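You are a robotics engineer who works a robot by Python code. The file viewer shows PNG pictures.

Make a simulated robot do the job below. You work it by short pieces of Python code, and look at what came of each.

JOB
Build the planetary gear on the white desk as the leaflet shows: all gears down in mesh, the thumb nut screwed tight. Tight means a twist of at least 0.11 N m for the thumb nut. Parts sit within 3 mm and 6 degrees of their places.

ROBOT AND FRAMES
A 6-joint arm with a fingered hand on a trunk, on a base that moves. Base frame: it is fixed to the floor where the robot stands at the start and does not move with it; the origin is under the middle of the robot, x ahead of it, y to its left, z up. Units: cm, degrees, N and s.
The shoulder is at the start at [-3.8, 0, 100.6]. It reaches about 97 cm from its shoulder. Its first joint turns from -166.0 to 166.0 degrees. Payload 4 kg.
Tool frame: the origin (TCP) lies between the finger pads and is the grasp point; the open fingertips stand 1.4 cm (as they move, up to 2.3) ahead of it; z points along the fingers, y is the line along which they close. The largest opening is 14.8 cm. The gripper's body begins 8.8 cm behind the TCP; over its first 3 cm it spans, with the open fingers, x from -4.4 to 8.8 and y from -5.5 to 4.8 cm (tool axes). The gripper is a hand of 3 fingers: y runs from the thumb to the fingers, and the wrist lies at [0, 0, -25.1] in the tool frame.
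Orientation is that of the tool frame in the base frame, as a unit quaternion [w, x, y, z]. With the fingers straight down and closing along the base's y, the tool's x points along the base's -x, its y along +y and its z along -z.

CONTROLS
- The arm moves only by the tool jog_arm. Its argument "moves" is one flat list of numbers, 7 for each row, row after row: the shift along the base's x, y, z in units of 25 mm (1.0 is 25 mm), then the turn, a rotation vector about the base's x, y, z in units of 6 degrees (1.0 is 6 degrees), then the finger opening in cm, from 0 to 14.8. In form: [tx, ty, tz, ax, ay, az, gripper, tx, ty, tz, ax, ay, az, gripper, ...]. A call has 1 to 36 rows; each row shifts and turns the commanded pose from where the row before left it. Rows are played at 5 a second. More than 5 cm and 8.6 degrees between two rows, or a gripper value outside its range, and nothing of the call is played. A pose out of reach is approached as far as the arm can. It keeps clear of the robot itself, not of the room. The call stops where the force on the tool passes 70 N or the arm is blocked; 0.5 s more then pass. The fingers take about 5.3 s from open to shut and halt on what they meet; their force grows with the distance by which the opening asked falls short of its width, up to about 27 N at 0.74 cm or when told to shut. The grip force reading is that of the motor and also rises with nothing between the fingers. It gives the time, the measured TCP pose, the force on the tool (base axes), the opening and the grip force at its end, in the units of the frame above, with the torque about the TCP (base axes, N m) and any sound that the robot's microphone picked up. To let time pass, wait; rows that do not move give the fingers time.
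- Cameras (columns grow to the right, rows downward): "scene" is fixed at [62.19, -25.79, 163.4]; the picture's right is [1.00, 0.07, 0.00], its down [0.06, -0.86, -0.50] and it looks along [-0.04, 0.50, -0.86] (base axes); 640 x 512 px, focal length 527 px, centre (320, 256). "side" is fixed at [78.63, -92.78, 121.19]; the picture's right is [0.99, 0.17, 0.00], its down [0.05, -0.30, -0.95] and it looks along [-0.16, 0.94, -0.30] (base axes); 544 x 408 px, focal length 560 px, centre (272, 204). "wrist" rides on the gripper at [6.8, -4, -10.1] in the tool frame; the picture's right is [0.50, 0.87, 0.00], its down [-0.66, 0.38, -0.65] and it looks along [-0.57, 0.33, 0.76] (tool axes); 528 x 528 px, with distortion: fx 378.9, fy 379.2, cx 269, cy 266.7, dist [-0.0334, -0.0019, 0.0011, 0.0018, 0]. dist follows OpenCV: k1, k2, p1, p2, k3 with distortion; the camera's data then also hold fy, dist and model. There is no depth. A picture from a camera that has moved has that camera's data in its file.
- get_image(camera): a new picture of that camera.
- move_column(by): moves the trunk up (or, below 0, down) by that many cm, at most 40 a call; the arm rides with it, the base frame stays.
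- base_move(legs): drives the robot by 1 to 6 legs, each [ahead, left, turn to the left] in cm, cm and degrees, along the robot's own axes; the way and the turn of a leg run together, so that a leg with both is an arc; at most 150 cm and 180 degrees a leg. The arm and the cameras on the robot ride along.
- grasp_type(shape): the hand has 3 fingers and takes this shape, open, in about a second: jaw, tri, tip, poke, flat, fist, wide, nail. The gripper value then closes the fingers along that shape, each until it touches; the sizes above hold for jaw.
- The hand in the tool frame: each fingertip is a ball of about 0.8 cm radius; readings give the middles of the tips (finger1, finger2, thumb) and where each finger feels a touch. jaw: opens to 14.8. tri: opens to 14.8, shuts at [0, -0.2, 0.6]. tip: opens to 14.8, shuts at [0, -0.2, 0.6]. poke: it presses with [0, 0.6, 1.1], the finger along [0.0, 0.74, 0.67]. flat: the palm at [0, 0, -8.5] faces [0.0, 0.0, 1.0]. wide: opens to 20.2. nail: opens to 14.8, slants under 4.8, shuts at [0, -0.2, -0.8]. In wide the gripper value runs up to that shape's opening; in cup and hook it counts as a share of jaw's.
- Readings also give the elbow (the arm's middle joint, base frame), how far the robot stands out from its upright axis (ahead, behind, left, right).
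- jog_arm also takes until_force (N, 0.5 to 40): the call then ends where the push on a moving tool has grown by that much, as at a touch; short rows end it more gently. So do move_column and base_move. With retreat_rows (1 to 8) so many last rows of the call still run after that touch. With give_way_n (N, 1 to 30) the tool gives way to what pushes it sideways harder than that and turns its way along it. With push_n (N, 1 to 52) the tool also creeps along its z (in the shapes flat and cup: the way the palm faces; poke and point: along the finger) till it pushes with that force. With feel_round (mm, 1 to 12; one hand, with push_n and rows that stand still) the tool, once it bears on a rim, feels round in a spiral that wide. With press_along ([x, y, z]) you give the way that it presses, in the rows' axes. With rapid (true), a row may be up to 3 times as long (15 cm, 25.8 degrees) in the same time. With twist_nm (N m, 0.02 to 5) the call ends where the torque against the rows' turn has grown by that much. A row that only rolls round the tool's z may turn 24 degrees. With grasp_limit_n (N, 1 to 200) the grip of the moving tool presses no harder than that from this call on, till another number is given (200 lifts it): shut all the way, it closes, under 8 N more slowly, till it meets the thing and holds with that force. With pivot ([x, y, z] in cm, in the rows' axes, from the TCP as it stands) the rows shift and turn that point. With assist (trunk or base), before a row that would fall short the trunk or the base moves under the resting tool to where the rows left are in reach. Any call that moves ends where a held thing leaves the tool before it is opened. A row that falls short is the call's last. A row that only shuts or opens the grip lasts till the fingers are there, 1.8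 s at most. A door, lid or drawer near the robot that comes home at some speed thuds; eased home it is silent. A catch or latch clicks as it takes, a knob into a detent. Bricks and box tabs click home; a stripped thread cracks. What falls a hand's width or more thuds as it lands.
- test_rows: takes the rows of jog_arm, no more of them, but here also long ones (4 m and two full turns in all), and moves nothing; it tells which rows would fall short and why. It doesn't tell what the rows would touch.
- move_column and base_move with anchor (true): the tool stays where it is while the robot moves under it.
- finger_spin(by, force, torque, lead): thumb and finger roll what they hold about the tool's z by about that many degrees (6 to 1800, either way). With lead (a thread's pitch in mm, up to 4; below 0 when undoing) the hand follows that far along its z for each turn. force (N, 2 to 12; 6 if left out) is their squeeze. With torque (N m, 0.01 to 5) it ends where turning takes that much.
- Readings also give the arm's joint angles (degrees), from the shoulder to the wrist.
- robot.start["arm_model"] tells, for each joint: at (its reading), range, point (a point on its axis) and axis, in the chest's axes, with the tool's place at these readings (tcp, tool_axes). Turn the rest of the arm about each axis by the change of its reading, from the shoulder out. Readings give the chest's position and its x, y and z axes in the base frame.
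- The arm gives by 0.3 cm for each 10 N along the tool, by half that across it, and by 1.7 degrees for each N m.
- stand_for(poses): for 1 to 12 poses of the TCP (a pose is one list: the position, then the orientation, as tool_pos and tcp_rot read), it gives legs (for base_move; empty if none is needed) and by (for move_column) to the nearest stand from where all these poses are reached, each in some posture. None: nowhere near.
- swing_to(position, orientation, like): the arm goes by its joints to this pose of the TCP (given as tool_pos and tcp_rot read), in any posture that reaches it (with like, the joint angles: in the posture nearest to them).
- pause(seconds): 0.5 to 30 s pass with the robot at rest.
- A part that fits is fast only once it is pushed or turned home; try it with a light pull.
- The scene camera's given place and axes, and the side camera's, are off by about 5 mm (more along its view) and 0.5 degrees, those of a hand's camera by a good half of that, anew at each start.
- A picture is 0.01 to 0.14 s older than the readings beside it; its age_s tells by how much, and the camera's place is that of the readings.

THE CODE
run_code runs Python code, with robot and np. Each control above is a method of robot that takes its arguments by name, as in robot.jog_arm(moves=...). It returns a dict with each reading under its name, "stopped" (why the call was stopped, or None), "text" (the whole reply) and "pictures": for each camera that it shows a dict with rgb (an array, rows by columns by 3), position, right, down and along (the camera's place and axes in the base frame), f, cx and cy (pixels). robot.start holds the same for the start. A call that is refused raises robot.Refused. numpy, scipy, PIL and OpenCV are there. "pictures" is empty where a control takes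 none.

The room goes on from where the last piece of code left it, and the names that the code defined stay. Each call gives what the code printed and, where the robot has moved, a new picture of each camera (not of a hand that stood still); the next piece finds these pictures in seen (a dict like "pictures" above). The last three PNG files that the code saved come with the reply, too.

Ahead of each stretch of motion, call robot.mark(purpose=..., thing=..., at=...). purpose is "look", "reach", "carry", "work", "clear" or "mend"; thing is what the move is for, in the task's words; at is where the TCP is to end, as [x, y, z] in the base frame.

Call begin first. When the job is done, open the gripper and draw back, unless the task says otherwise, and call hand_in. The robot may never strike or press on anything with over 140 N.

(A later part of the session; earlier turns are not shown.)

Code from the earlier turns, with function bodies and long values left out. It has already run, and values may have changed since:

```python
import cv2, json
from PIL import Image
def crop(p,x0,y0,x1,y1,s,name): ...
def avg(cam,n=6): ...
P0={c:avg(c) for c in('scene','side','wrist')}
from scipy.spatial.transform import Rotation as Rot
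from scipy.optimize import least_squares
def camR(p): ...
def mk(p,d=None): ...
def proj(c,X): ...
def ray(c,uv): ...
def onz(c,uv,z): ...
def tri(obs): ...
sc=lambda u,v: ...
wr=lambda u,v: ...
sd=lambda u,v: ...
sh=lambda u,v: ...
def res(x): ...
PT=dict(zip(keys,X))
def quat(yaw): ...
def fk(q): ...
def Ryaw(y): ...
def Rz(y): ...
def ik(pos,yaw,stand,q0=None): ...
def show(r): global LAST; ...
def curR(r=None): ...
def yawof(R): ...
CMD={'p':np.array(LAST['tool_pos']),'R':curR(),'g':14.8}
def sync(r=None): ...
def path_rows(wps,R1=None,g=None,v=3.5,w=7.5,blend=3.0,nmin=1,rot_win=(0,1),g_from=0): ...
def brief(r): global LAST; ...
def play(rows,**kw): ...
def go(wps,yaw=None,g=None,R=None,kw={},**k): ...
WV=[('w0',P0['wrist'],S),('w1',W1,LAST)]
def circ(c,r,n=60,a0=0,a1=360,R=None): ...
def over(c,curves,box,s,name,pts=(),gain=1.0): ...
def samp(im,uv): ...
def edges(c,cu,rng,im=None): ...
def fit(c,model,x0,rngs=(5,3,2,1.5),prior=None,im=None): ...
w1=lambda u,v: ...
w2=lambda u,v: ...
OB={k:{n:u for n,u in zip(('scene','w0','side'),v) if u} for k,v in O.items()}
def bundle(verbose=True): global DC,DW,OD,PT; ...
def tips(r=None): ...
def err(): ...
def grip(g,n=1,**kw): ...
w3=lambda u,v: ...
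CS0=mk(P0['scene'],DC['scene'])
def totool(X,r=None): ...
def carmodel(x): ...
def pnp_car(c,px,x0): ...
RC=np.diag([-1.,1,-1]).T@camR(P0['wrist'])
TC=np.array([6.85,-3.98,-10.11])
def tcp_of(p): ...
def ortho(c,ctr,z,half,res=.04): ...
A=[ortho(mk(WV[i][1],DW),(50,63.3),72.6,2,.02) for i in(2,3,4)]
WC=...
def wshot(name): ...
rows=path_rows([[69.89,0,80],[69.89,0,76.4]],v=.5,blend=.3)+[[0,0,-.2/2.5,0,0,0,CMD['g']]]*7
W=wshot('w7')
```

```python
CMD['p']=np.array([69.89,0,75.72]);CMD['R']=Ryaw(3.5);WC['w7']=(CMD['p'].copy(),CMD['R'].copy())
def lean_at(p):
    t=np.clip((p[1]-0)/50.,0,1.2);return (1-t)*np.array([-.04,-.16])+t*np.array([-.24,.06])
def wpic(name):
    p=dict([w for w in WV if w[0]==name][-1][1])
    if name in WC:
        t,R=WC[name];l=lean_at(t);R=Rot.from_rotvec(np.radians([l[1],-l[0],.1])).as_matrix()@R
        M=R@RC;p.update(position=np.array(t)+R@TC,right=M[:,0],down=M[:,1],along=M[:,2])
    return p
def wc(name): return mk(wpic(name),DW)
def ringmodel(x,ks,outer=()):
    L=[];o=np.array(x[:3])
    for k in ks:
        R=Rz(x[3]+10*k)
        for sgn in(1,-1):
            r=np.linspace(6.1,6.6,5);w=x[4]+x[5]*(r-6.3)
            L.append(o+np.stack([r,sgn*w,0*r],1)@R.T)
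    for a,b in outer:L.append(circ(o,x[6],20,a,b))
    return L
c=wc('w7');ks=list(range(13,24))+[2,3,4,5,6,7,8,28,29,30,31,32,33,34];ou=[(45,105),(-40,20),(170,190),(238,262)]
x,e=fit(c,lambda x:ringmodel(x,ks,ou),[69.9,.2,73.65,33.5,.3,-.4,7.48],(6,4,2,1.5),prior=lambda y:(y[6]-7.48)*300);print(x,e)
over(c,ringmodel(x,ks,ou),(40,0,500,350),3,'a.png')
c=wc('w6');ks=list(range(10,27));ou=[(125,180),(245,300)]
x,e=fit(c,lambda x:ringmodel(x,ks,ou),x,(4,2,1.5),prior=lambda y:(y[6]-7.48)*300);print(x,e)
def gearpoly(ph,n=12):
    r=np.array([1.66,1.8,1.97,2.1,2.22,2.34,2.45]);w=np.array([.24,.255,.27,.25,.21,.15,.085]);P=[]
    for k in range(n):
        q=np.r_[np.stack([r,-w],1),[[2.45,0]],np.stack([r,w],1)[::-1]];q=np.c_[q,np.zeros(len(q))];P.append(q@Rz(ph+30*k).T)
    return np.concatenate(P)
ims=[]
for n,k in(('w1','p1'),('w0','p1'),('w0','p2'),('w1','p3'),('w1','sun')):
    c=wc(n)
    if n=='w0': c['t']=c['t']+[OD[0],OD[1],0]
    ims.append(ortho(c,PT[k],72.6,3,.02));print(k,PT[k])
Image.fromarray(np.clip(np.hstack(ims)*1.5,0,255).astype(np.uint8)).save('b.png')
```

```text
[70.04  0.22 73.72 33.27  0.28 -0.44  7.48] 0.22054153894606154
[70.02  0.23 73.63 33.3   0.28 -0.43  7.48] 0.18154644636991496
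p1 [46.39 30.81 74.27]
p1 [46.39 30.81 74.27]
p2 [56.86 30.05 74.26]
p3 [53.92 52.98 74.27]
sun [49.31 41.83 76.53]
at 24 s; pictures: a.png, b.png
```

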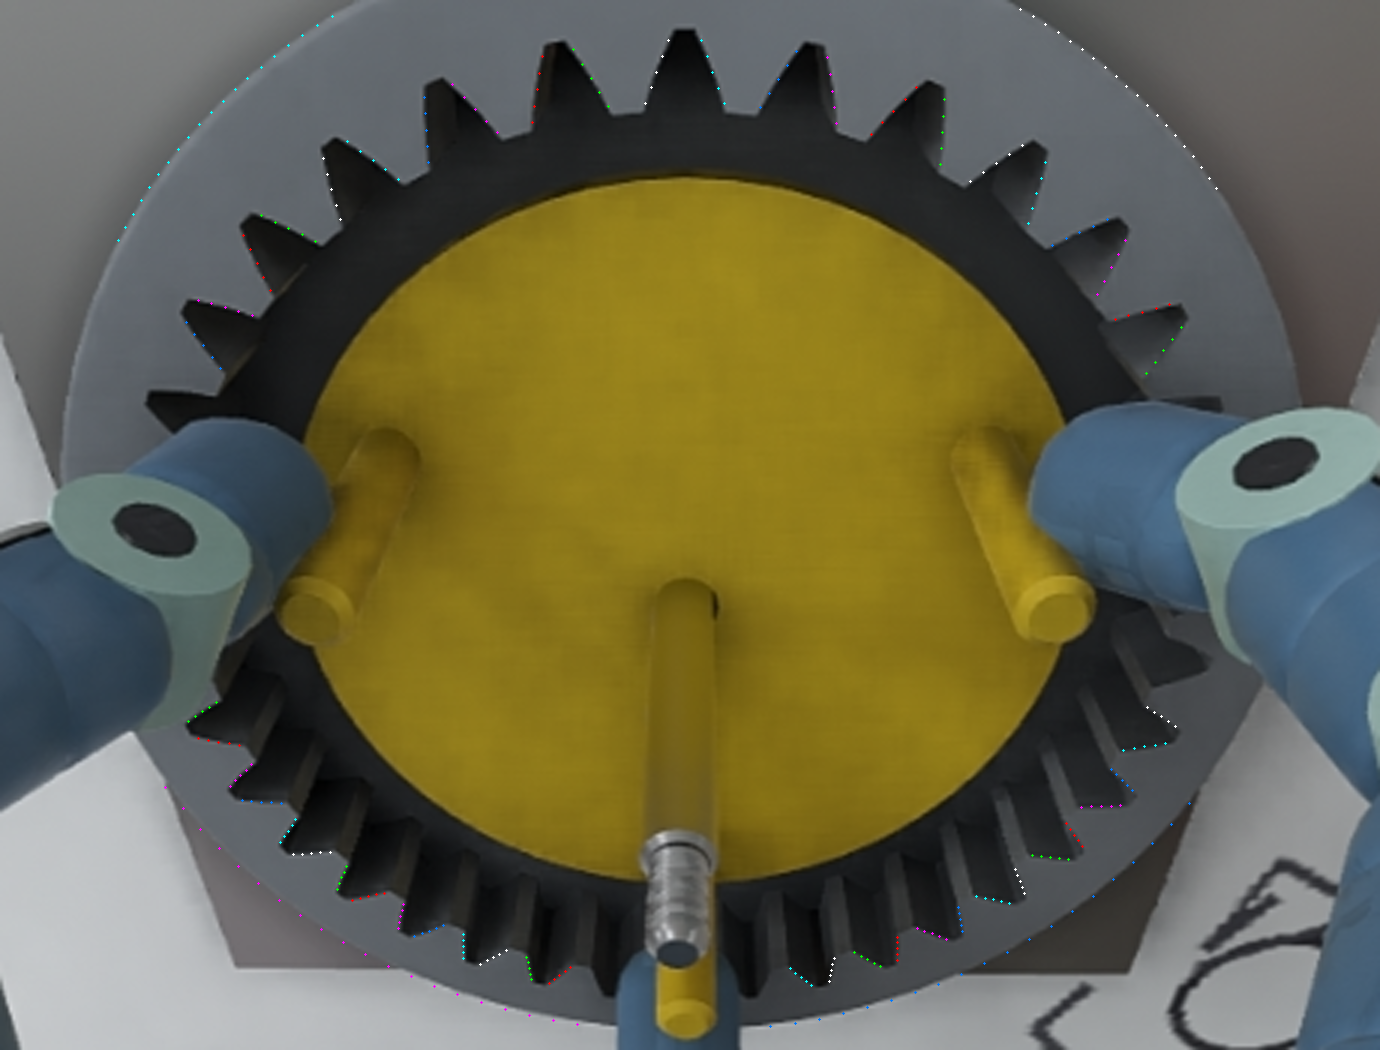

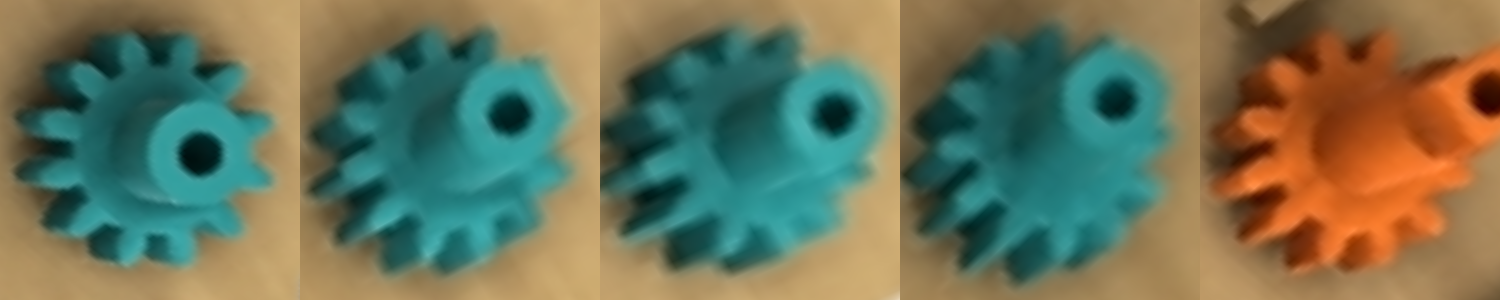

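```python
RING=np.array([70.03,.22,73.65,33.3,.28,-.435,7.48])
def colmask(rgb,col):
    r,g,b=[rgb[...,i].astype(float) for i in range(3)];s=r+g+b+12
    if col=='teal': return np.clip(((g-r)/s-.08)/.12,0,1)*np.clip(((g-b)/s+.06)/.03,0,1)
    if col=='orange': return np.clip(((r-g)/s-.14)/.16,0,1)
    if col=='blue': return ((b-r)/s>.1)&((b-g)/s>.05)
def rend(c,prisms,box,ss=4):
    x0,y0,x1,y1=box;m=np.zeros(((y1-y0)*ss,(x1-x0)*ss),np.uint8)
    for a,b in prisms:
        A=np.round(((proj(c,a)-[x0,y0])*ss-.5)*16).astype(np.int32);B=np.round(((proj(c,b)-[x0,y0])*ss-.5)*16).astype(np.int32)
        cv2.fillPoly(m,[A],255,shift=4);cv2.fillPoly(m,[B],255,shift=4)
        for i in range(len(A)):cv2.fillConvexPoly(m,np.array([A[i-1],A[i],B[i],B[i-1]]),255,shift=4)
    return cv2.resize(m,(x1-x0,y1-y0),interpolation=cv2.INTER_AREA)/255.
def gearpr(top,ph,H=2.9,th=1.25,R=np.eye(3)):
    G=gearpoly(ph);hub=circ([0,0,0],1.0,24)
    f=lambda q,z:np.asarray(top)+(q+[0,0,z])@R.T
    return [(f(G,-H),f(G,-H+th)),(f(hub,-H),f(hub,0))]
from scipy.optimize import minimize
def phase(c,top,col,H=2.9):
    u=proj(c,np.concatenate([np.concatenate(p) for p in gearpr(top,0,H)]));h,w=c['rgb'].shape[:2]
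    box=(max(0,int(u[:,0].min())-6),max(0,int(u[:,1].min())-6),min(w,int(u[:,0].max())+7),min(h,int(u[:,1].max())+7))
    sub=c['rgb'][box[1]:box[3],box[0]:box[2]];M=colmask(sub,col);ok=~colmask(sub,'blue')
    cost=lambda x:(((rend(c,gearpr([x[0],x[1],top[2]],x[2]*20,H),box)-M)**2)*ok).sum()
    cs=[cost([top[0],top[1],p/20]) for p in range(0,30,2)];x0=np.array([top[0],top[1],np.argmin(cs)*2/20])
    s=minimize(cost,x0,method='Nelder-Mead',options=dict(initial_simplex=np.vstack([x0,x0+.1*np.eye(3)]),xatol=.005,fatol=.05))
    return s.x[:2],s.x[2]*20%30,s.fun,max(cs)
for n,k in(('w1','p1'),('w0','p1'),('sc','p1'),('w0','p2'),('sc','p2'),('w1','p3'),('w0','p3'),('w1','sun'),('w0','sun')):
    c=CS0 if n=='sc' else wc(n)
    if n=='w0': c['t']=c['t']+[OD[0],OD[1],0]
    print(n,k,phase(c,PT[k],'orange' if k=='sun' else 'teal',5.15 if k=='sun' else 2.9))
```

```text
w1 p1 (array([46.54, 30.83]), np.float64(14.549238143797332), np.float64(184.56001907338032), np.float64(486.09745924764036))
w0 p1 (array([46.58, 30.99]), np.float64(13.333087252475973), np.float64(120.53885801477709), np.float64(200.4630949403448))
sc p1 (array([46.35, 30.91]), np.float64(15.154543166046711), np.float64(62.25322213958196), np.float64(81.11585983059905))
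w0 p2 (array([57.16, 30.23]), np.float64(11.894474959116899), np.float64(114.17821534033638), np.float64(157.0248576299881))
sc p2 (array([56.89, 30.1 ]), np.float64(13.624610575645741), np.float64(65.98289842750393), np.float64(84.58960113467268))
w1 p3 (array([54.11, 53.19]), np.float64(1.1354044087422552), np.float64(113.16824050864659), np.float64(170.09807142121792))
w0 p3 (array([54.16, 53.41]), np.float64(26.836357508435995), np.float64(99.31985869900994), np.float64(134.62087850341788))
w1 sun (array([49.4 , 41.89]), np.float64(14.818083520448358), np.float64(173.2969222109744), np.float64(290.1433328513565))
w0 sun (array([49.47, 42.1 ]), np.float64(15.68784762962303), np.float64(124.5023471332749), np.float64(178.62698363179913))
at 24 s; pictures: none, as the robot has not moved
```

```python
robot.mark(purpose='clear',thing='planet carrier',at=[69.9,0,81])
grip(10.0)
robot.mark(purpose='reach',thing='planet gear',at=[56.9,30.0,74.2])
go([[69.89,0,83],[56.88,29.95,81.5],[56.88,29.95,76.3]],yaw=13,g=3.6,blend=3.5,g_from=.2,rot_win=(.25,.9))
W=wshot('w8');c=wc('w8');print(phase(c,PT['p2'],'teal'))
crop(W,150,80,390,340,5,'a.png')
```

```text
clock: 24.9
tool_pos: [69.91, 0.01, 75.75]
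wrist_force: [0.1, -0.3, 0.3]
mean force: [0.19, -0.2, 0.75]
wrist_torque: [-0.01, 0.02, -0.03]
finger_gap: 9.95
grip_force: 0.1
fingertips: [[5.04, 2.9, 0.61], [-5.13, 2.86, 0.67], [0.0, -5.76, 0.61]]
joint angles: [29.2, 44.0, 0.0, 75.5, 6.7, 50.9, -105.2]
joints allow a turn about the tool's z of: [270.0, -60.0]
stops so far: 1
yaw 3.67 lean [ 0.01 -0.23] cmd [69.89  0.   75.72] chest [6.16, 6.86, 101.15]
clock: 28.7
tool_pos: [56.87, 30.04, 76.17]
wrist_force: [0.2, -0.1, -0.4]
wrist_torque: [-0.01, 0.0, -0.01]
finger_gap: 3.58
grip_force: 0.0
fingertips: [[2.16, 1.38, 0.57], [-2.14, 1.3, 0.46], [-0.01, -2.61, 0.59]]
joint angles: [-3.1, 31.4, 0.0, 98.2, -0.6, 39.2, -77.9]
joints allow a turn about the tool's z of: [250.0, -90.0]
stops so far: 1
yaw 12.63 lean [-0.13  0.1 ] cmd [56.88 29.95 76.3 ] chest [6.17, 6.86, 101.16]
cam tcp [57.01 29.89 76.21] yaw 12.75 [-0.09  0.23]
(array([57.12, 29.99]), np.float64(13.42180319679529), np.float64(356.40395117058006), np.float64(1950.020126892075))
at 29 s; pictures: scene, wrist, side, a.png
```

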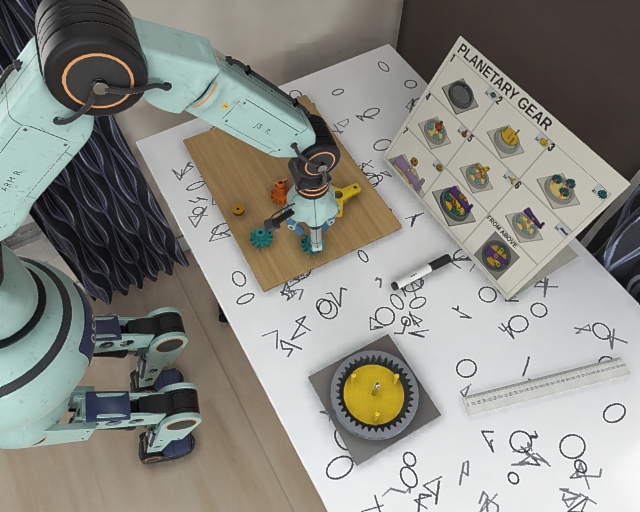

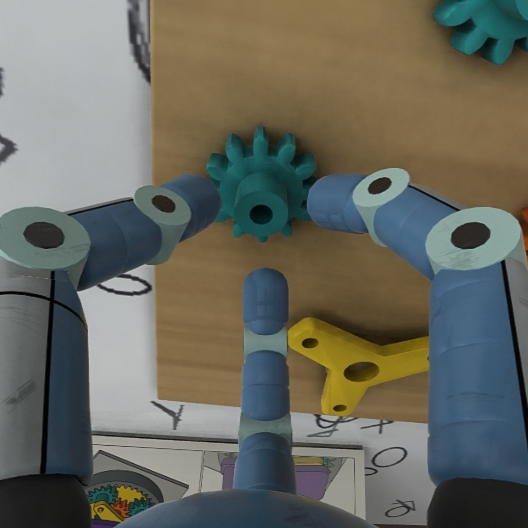

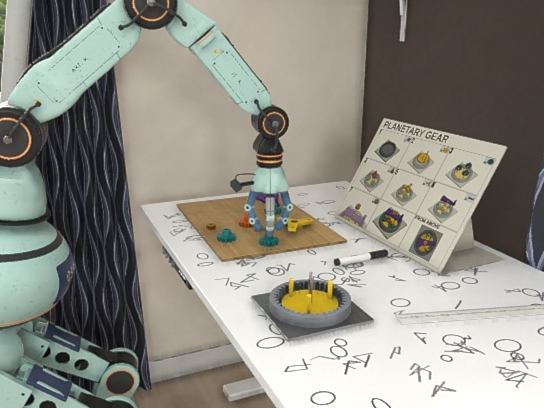

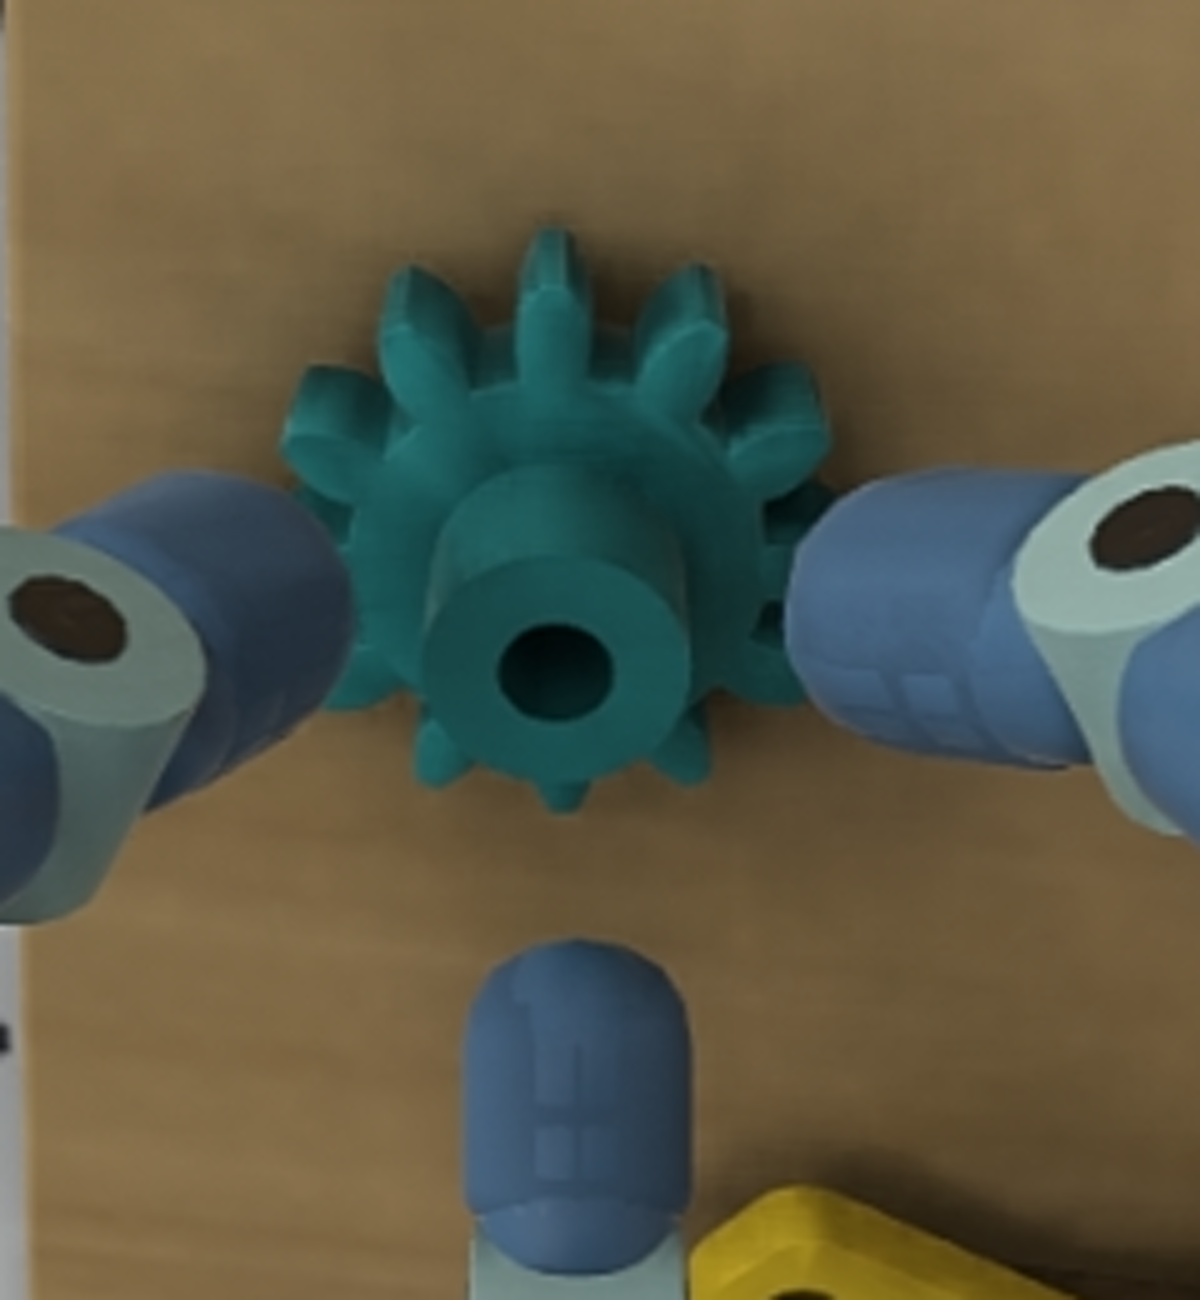

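```python
def holefit(c,u,z,r=.43):
    p=onz(c,u,z);x,e=fit(c,lambda x:[circ([x[0],x[1],z],x[2],30)],[p[0],p[1],r],(4,2,1.5));return x
x=holefit(c,(261,214.5),74.26);print(x)
top=np.array([x[0],x[1],74.26])
# tooth tips: near top, near bottom, far top
for nm,u,rad in(('near top',(150+551/5,80+291/5),-2.45),('near bottom',(150+555/5,80+229/5),-2.45),('far top',(150+564/5,80+813/5),2.45),('hub base',(150+558/5,80+463/5),-1.0)):
    zs=np.arange(70,75,.01);d=[(onz(c,u,z)-top)@(Rz(43.4)@[1,0,0])-rad for z in zs];print(nm,zs[np.argmin(np.abs(d))])
pr=gearpr(top,13.4)
over(c,[pr[0][0],pr[0][1],pr[1][1]],(190,110,340,260),8,'a.png')
```

```text
[57.   29.9   0.43]
near top 73.02000000000155
near bottom 71.79000000000092
far top 72.7300000000014
hub base 72.82000000000144
at 29 s; pictures: a.png
```

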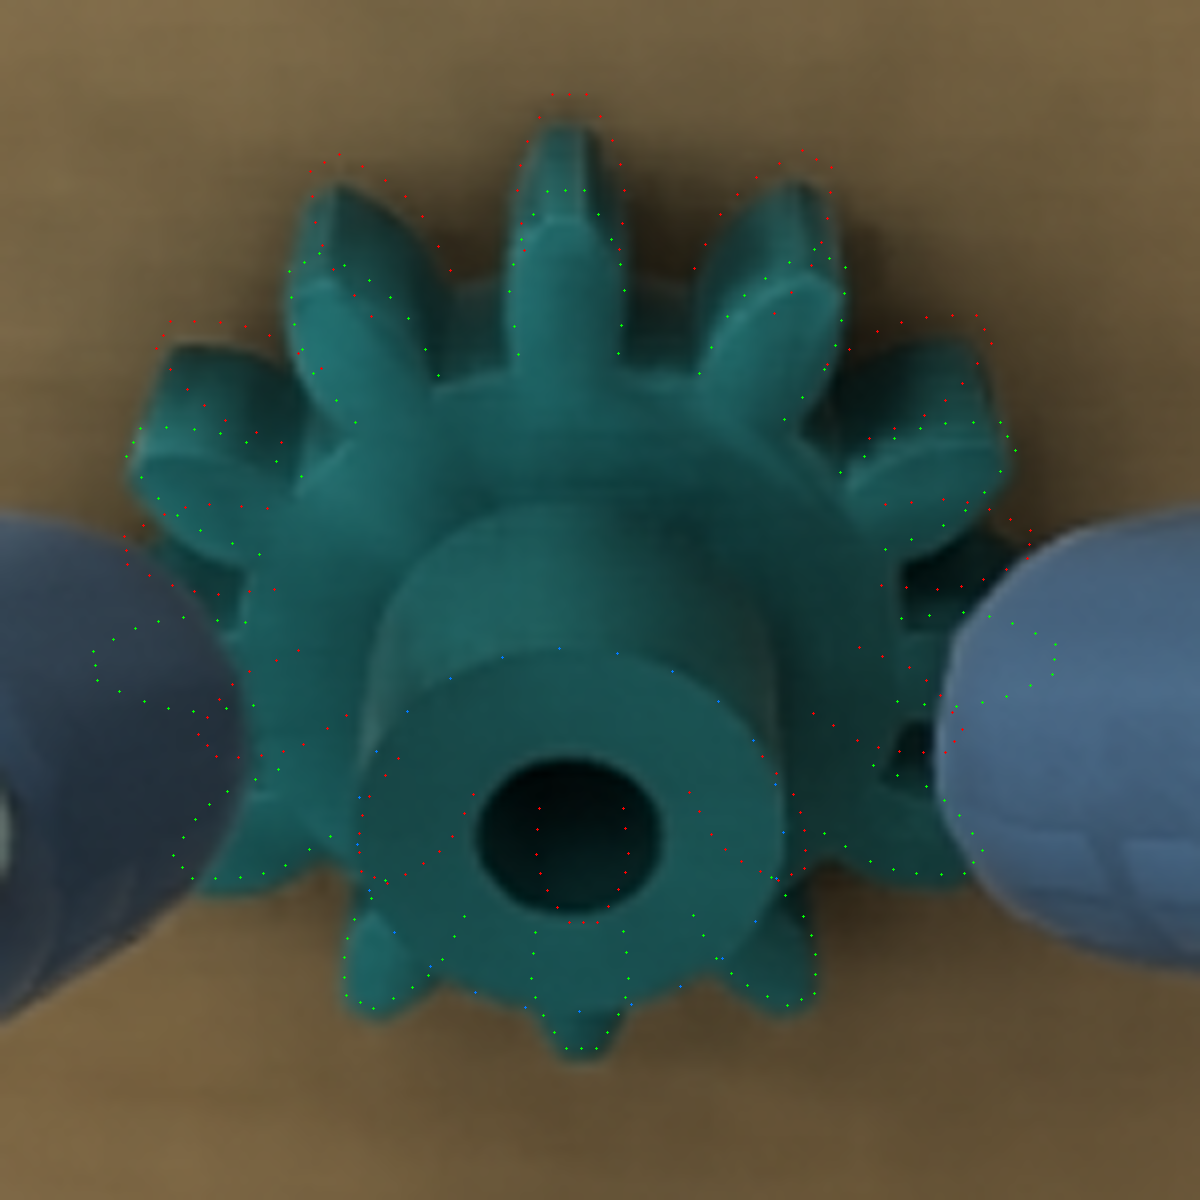

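```python
def gearpr(top,ph,H=2.6,th=1.2,R=np.eye(3)):
    G=gearpoly(ph);hub=circ([0,0,0],1.0,24)
    f=lambda q,z:np.asarray(top)+(q+[0,0,z])@R.T
    return [(f(G,-H),f(G,-H+th)),(f(hub,-H),f(hub,0))]
rows=path_rows([[57.02,29.87,74.38]],Ryaw(13.4),3.0,v=1.0)+[[0,0,0,0,0,0,3.0]]+[[0,0,0,0,0,0,.5]]*2
play(rows,grasp_limit_n=10)
W=wshot('w9');crop(W,150,110,390,350,5,'a.png');crop(avg('side'),240,205,300,255,14,'b.png')
```

```text
clock: 30.4
tool_pos: [56.99, 29.78, 74.42]
wrist_force: [-0.4, -0.5, 5.7]
mean force: [-0.39, -0.92, 7.67]
wrist_torque: [-0.12, 0.01, 0.01]
finger_gap: 1.99
grip_force: 9.8
fingertips: [[1.34, 0.82, 0.47], [-1.34, 0.7, 0.45], [-0.03, -1.66, 0.46]]
touch: [[0.85, 0.58, 0.66], [-0.84, 0.49, 0.49], [0.14, -1.38, 0.79]]
joint angles: [-3.0, 33.3, 0.0, 98.1, -0.7, 37.4, -78.4]
joints allow a turn about the tool's z of: [250.0, -90.0]
stops so far: 1
yaw 13.33 lean [-0.14  0.21] cmd [57.02 29.87 74.38] chest [6.13, 6.84, 101.15]
cam tcp [57.12 29.8  74.59] yaw 13.19 [-0.03  0.16]
at 30 s; pictures: scene, wrist, side, a.png, b.png
```

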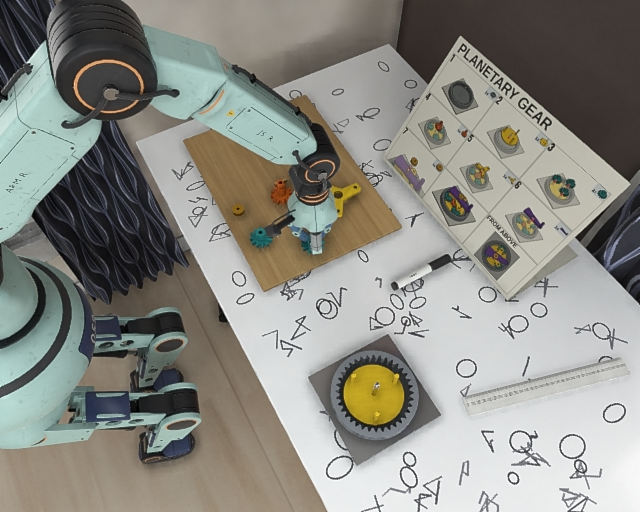

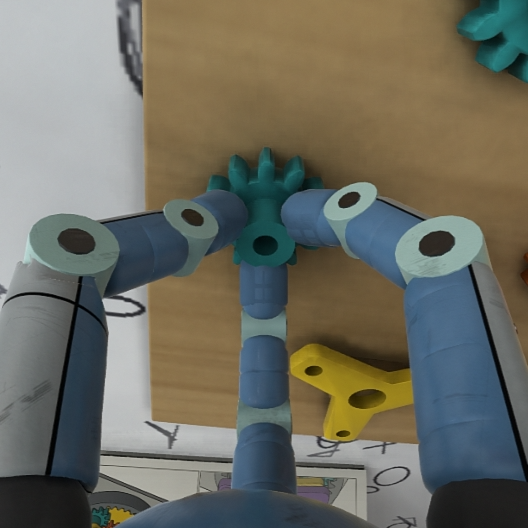

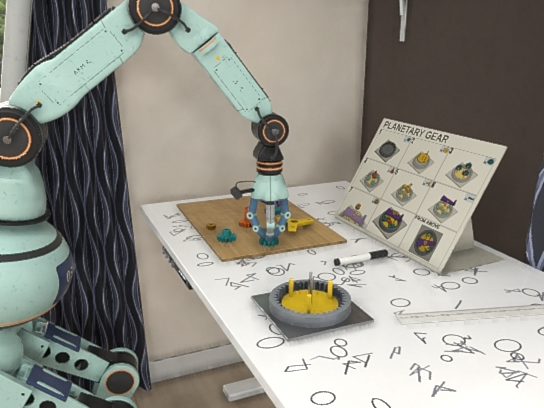

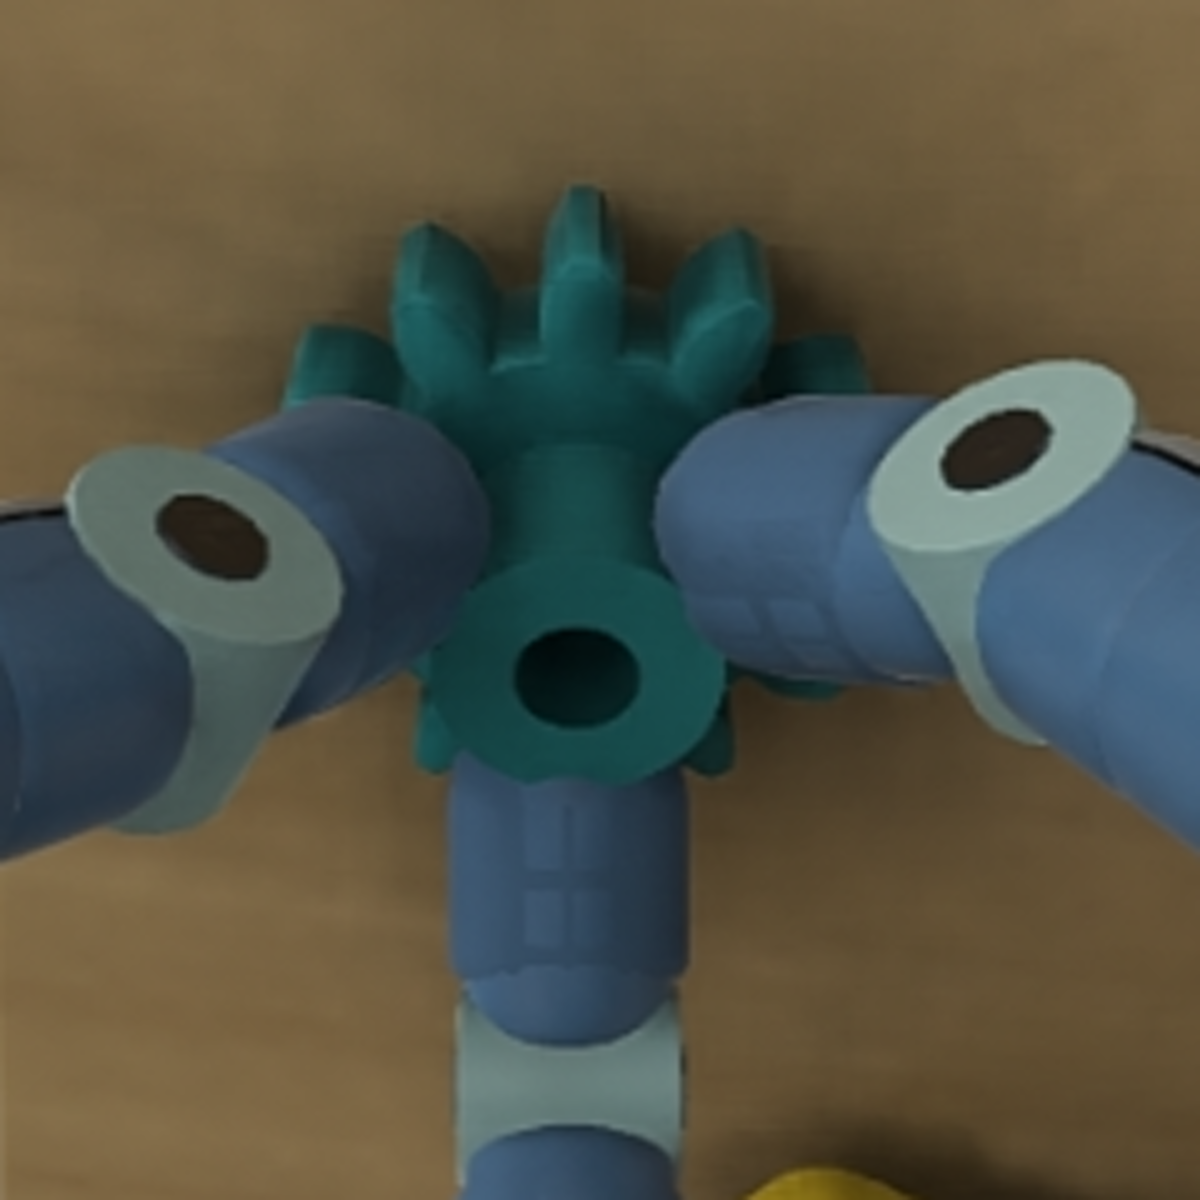

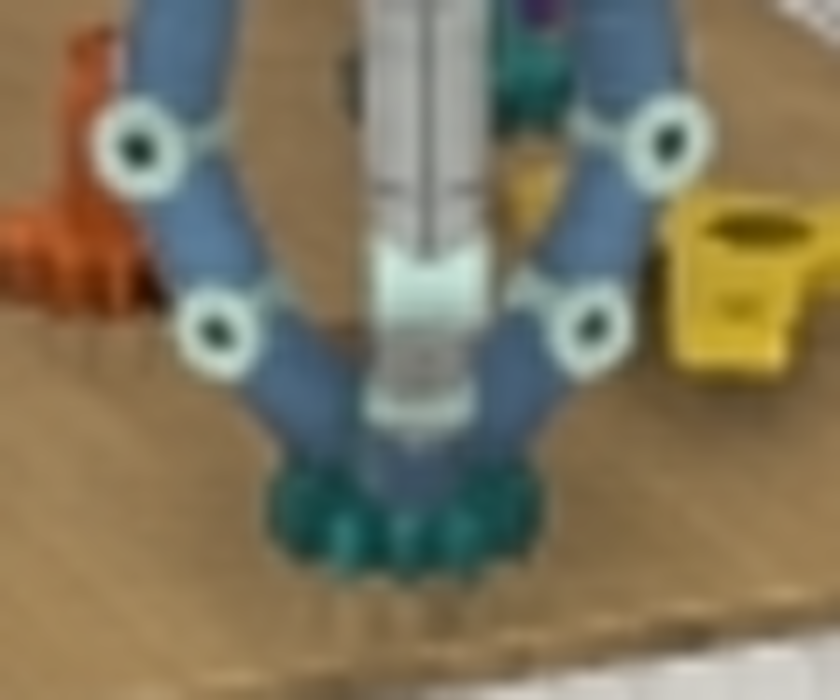

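```python
def pin(a): return RING[:2]+4.2*np.array([np.cos(np.radians(a)),np.sin(np.radians(a))])
q=pin(33.4)
robot.mark(purpose='carry',thing='planet gear',at=[*q,75.6])
p=CMD['p'].copy()
go([[p[0],p[1],82],[*q,82.5],[*q,79.9]],yaw=3.0,blend=4,rot_win=(.2,.9))
W=wshot('w10');c=wc('w10')
ks=list(range(8,29));x,e=fit(c,lambda x:ringmodel([*x,*RING[4:]],ks,[]),RING[:4],(5,3,2,1.5));print(x,e)
over(c,ringmodel([*x,*RING[4:]],ks,[])+[circ([*pin(a),76.15],.29,14) for a in(153.4,273.4)],(40,0,500,350),3,'a.png',gain=1.3)
crop(avg('side'),285,225,365,315,11,'b.png')
```

```text
clock: 34.0
tool_pos: [73.5, 2.5, 79.78]
wrist_force: [-0.4, 0.7, 0.1]
wrist_torque: [-0.01, 0.0, 0.0]
finger_gap: 2.02
grip_force: 9.8
fingertips: [[1.31, 0.69, 0.43], [-1.18, 0.61, 0.41], [-0.03, -1.66, 0.46]]
touch: [[0.86, 0.52, 0.66], [-0.64, 0.38, 0.4], [0.17, -1.11, 0.64]]
joint angles: [26.9, 45.4, 0.0, 64.4, 5.6, 60.4, -101.1]
joints allow a turn about the tool's z of: [270.0, -70.0]
stops so far: 1
yaw 3.21 lean [-0.11 -0.23] cmd [73.54  2.53 79.9 ] chest [6.17, 6.86, 101.16]
cam tcp [73.46  2.56 79.78] yaw 3.21 [ 0.02 -0.09]
[70.13  0.17 73.72 33.18] 0.17383288341912695
at 34 s; pictures: scene, wrist, side, a.png, b.png
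```

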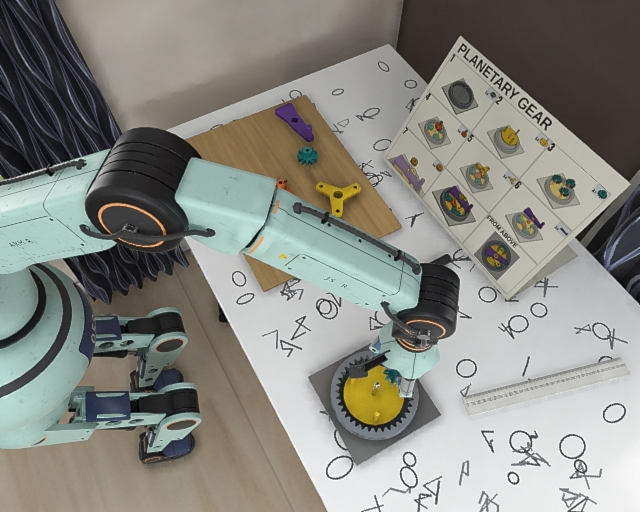

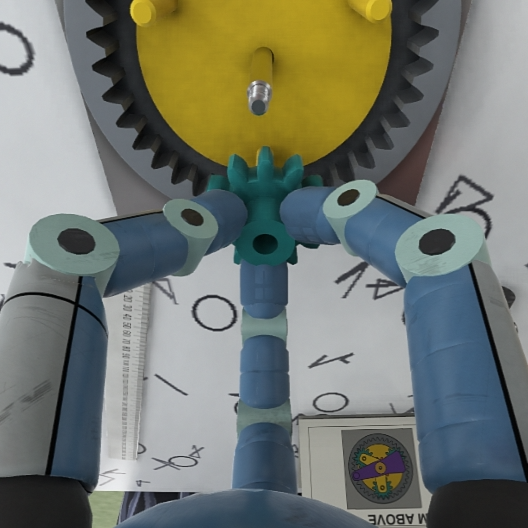

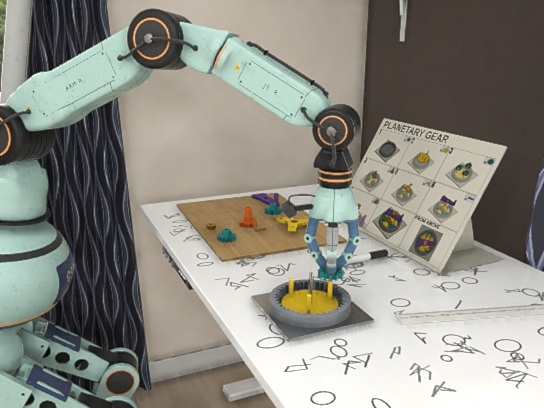

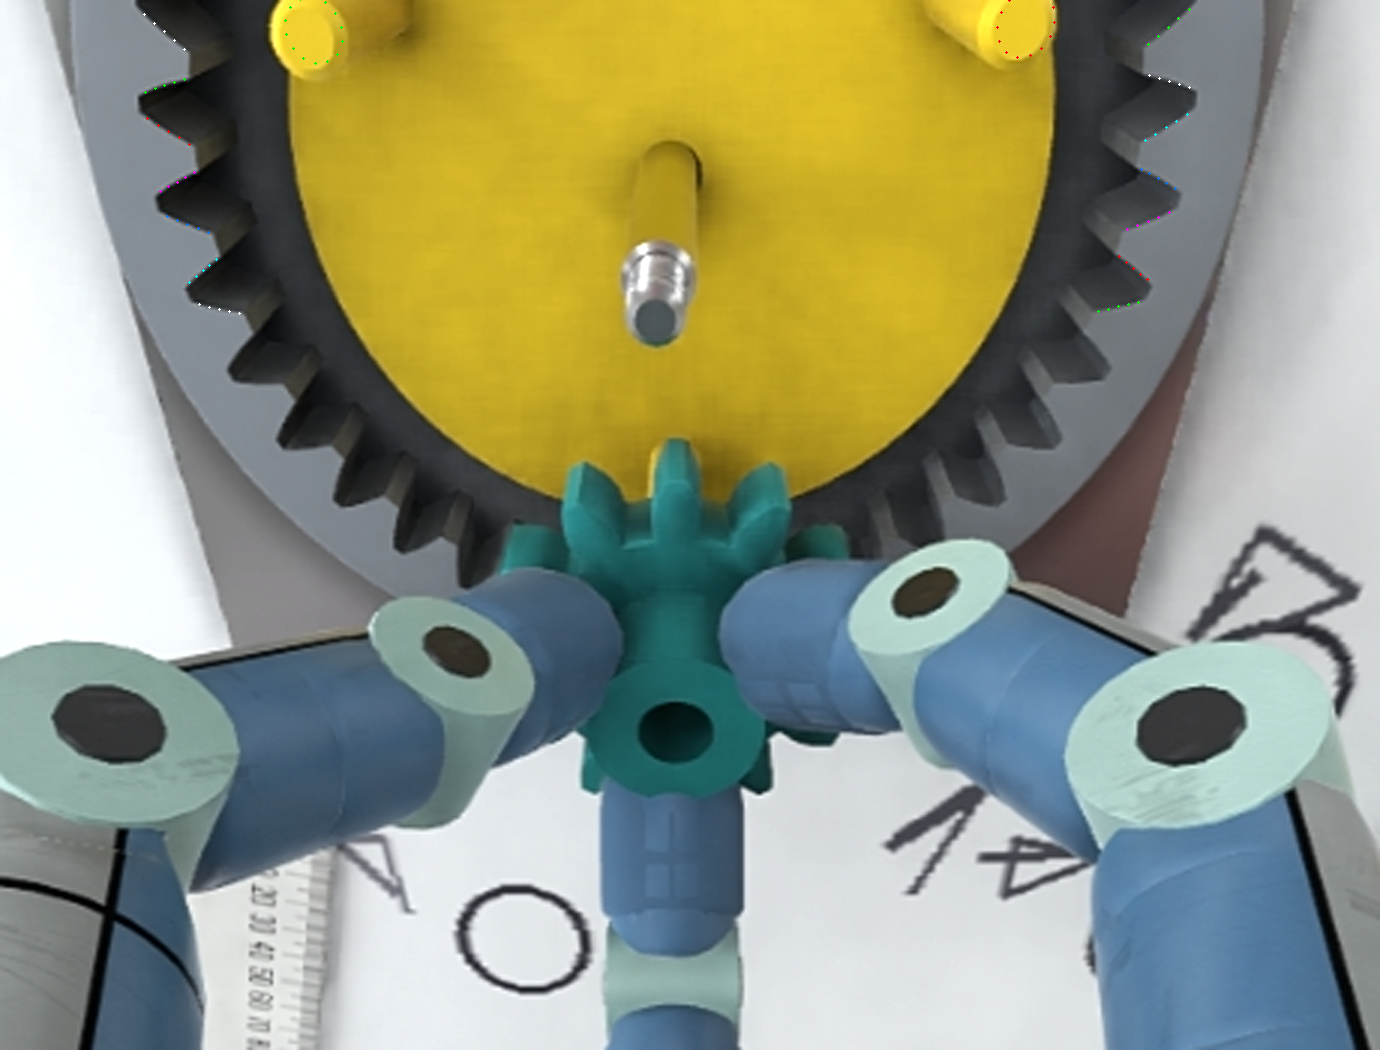

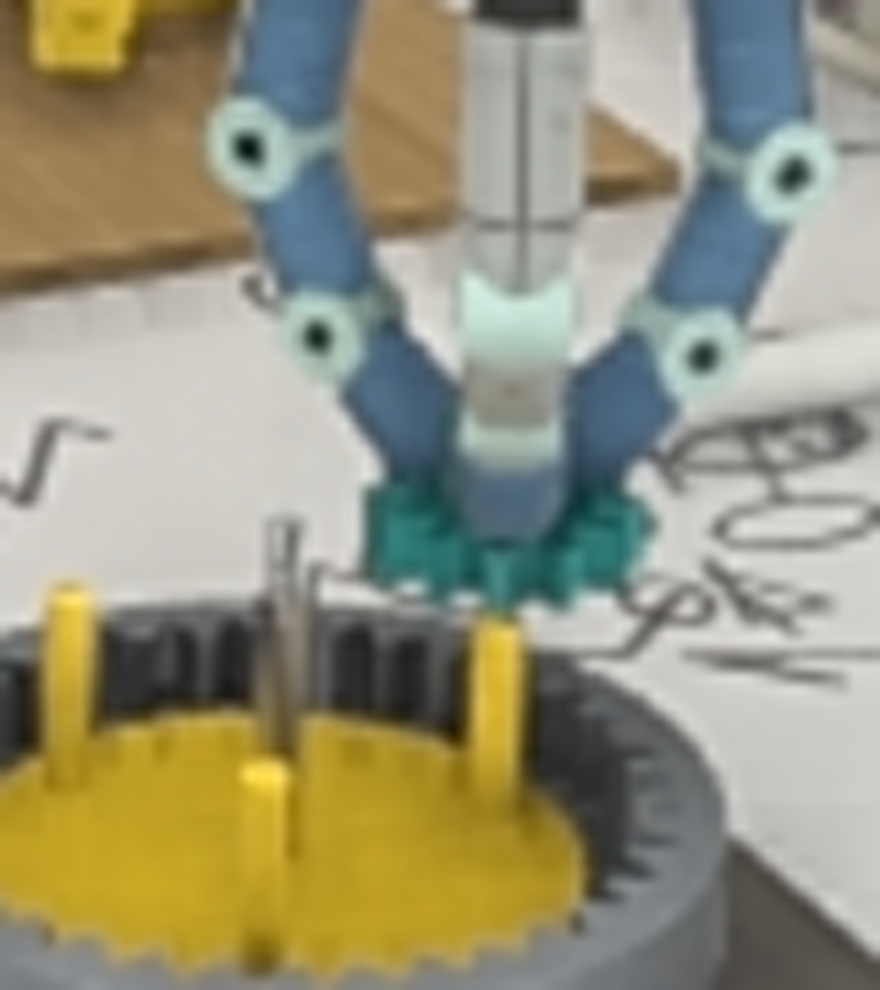

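```python
def tipsfit(c,top,ph,H=2.47,col='teal',js=(-1,0,1),yaw=None):
    """centre of gear bottom and phase from the near teeth's outline (soft render match)"""
    yaw=yawof(CMD['R']) if yaw is None else yaw
    u=proj(c,np.asarray(top)+Rz(yaw+210)@[2.45,0,-H]);box=(int(u[0])-46,int(u[1])-8,int(u[0])+46,int(u[1])+22)
    sub=c['rgb'][box[1]:box[3],box[0]:box[2]].astype(float)
    return box,sub
def gearpnp(c,px,ztop,ph,H=2.47):
    """px: hole, near bottom tips (left, middle, right)"""
    top=onz(c,px[0],ztop)
    B=onz(c,np.array(px[1:]),ztop-H)
    f=lambda x:(np.array([x[:2]+(Rz(x[2]+180+d)@[2.45,0,0])[:2] for d in(30,0,-30)])-B[:,:2]).ravel()
    a=least_squares(f,[*top[:2],ph])
    d=top[:2]-B[:,:2].mean(0)
    return 'top',top,'bottom',a.x,'phase if upright %.1f'%np.degrees(np.arctan2(d[1],d[0])),'dist %.2f'%np.linalg.norm(d),'span %.3f'%np.linalg.norm(B[0]-B[2])
k8=lambda u,v:(150+u/5,80+v/5);k9=lambda u,v:(150+u/5,110+v/5);k10=lambda u,v:(40+u/3,v/3)
print(gearpnp(wc('w8'),[k8(556,672),k8(410,266),k8(555,229),k8(700,265)],74.26,43))
print(gearpnp(wc('w9'),[k9(577,678),k9(424,224),k9(584,186),k9(744,230)],74.14,43))
print(gearpnp(c,[k10(675.5,732),k10(581,463),k10(677,439),k10(773,464)],79.62,33))
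print(holefit(c,k10(675.5,732),79.62))
ks=list(range(2,12))+list(range(25,35));x,e=fit(c,lambda x:ringmodel([*x,*RING[4:]],ks[1:-1],[(75,140),(-70,-10)]),RING[:4],(5,3,2,1.5));print(x,e)
for u in(k10(309,36),k10(1020,28)):
    p=onz(c,u,x[2]+2.45);d=p-x[:3];print(p,np.hypot(*d[:2]),np.degrees(np.arctan2(d[1],d[0])))
y,e=fit(c,lambda y:[circ([y[0],y[1],x[2]-1.05],y[2],25,65,130),circ([y[0],y[1],x[2]-1.05],y[2],25,-65,0)],[*x[:2],5.19]);print(y,e)
```

```text
('top', array([56.99, 29.89, 74.26]), 'bottom', array([56.99, 29.87, 43.15]), 'phase if upright 43.5', 'dist 2.24', 'span 2.257')
('top', array([57.09, 30.  , 74.14]), 'bottom', array([57.09, 30.  , 42.28]), 'phase if upright 42.2', 'dist 2.23', 'span 2.267')
('top', array([73.6 ,  2.62, 79.62]), 'bottom', array([73.62,  2.62, 32.76]), 'phase if upright 32.9', 'dist 2.21', 'span 2.270')
[73.61  2.63  0.43]
[70.14  0.17 73.69 33.16] 0.1964201596263016
[70.35 -4.   76.14] 4.181611474517128 -87.06754329280795
[66.33  2.07 76.14] 4.254652386910274 153.50391472177697
[70.05  0.18  5.16] 0.09929556398883504
at 34 s; pictures: none, as the robot has not moved
```

```python
def insert(dxy,zfast,nslow=7,dyaw=0,F=4,v=.5,first=.3):
    p=CMD['p'].copy();R=Rz(dyaw)@CMD['R'];xy=p[:2]+dxy;g=CMD['g']
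    rows=[[dxy[0]/2.5,dxy[1]/2.5,-first/2.5,0,0,dyaw/6,g]]
    L=p[2]-first-zfast;n=int(np.ceil(L/v));rows+=[[0,0,-L/n/2.5,0,0,0,g]]*n+[[0,0,-.2/2.5,0,0,0,g]]*nslow
    r=play(rows,until_force=F)
    if r['stopped']:
        t,_=tcp_of(robot.get_image(camera='wrist')['pictures']['wrist'])
        CMD['p']=np.array([*xy,(t[2]+r['tool_pos'][2])/2]);CMD['R']=R
    return r
insert(np.array([0,-.11]),76.2)
W=wshot('w11');crop(W,60,0,470,350,3,'a.png');crop(avg('side'),275,245,365,330,11,'b.png')
```

```text
clock: 37.4
tool_pos: [73.56, 2.41, 75.37]
wrist_force: [-0.3, -0.1, 0.8]
wrist_torque: [0.0, 0.04, -0.01]
finger_gap: 2.03
grip_force: 10.0
fingertips: [[1.45, 0.7, 0.41], [-1.19, 0.58, 0.4], [-0.03, -1.66, 0.46]]
touch: [[0.92, 0.44, 0.5], [-0.69, 0.42, 0.48], [0.15, -1.12, 0.73]]
joint angles: [26.6, 49.3, 0.0, 64.5, 5.7, 56.2, -101.2]
joints allow a turn about the tool's z of: [270.0, -70.0]
stops so far: 1
stopped in row 15: the force on the tool changed by as much as was asked; the commanded pose now lies on the row's line, as far along as the tool got
yaw 3.21 lean [ 0.01 -0.34] cmd [73.56  2.41 75.37] chest [6.16, 6.86, 101.15]
cam tcp [73.61  2.36 75.23] yaw 3.21 [ 0.13 -0.27]
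at 37 s; pictures: scene, wrist, side, a.png, b.png
```

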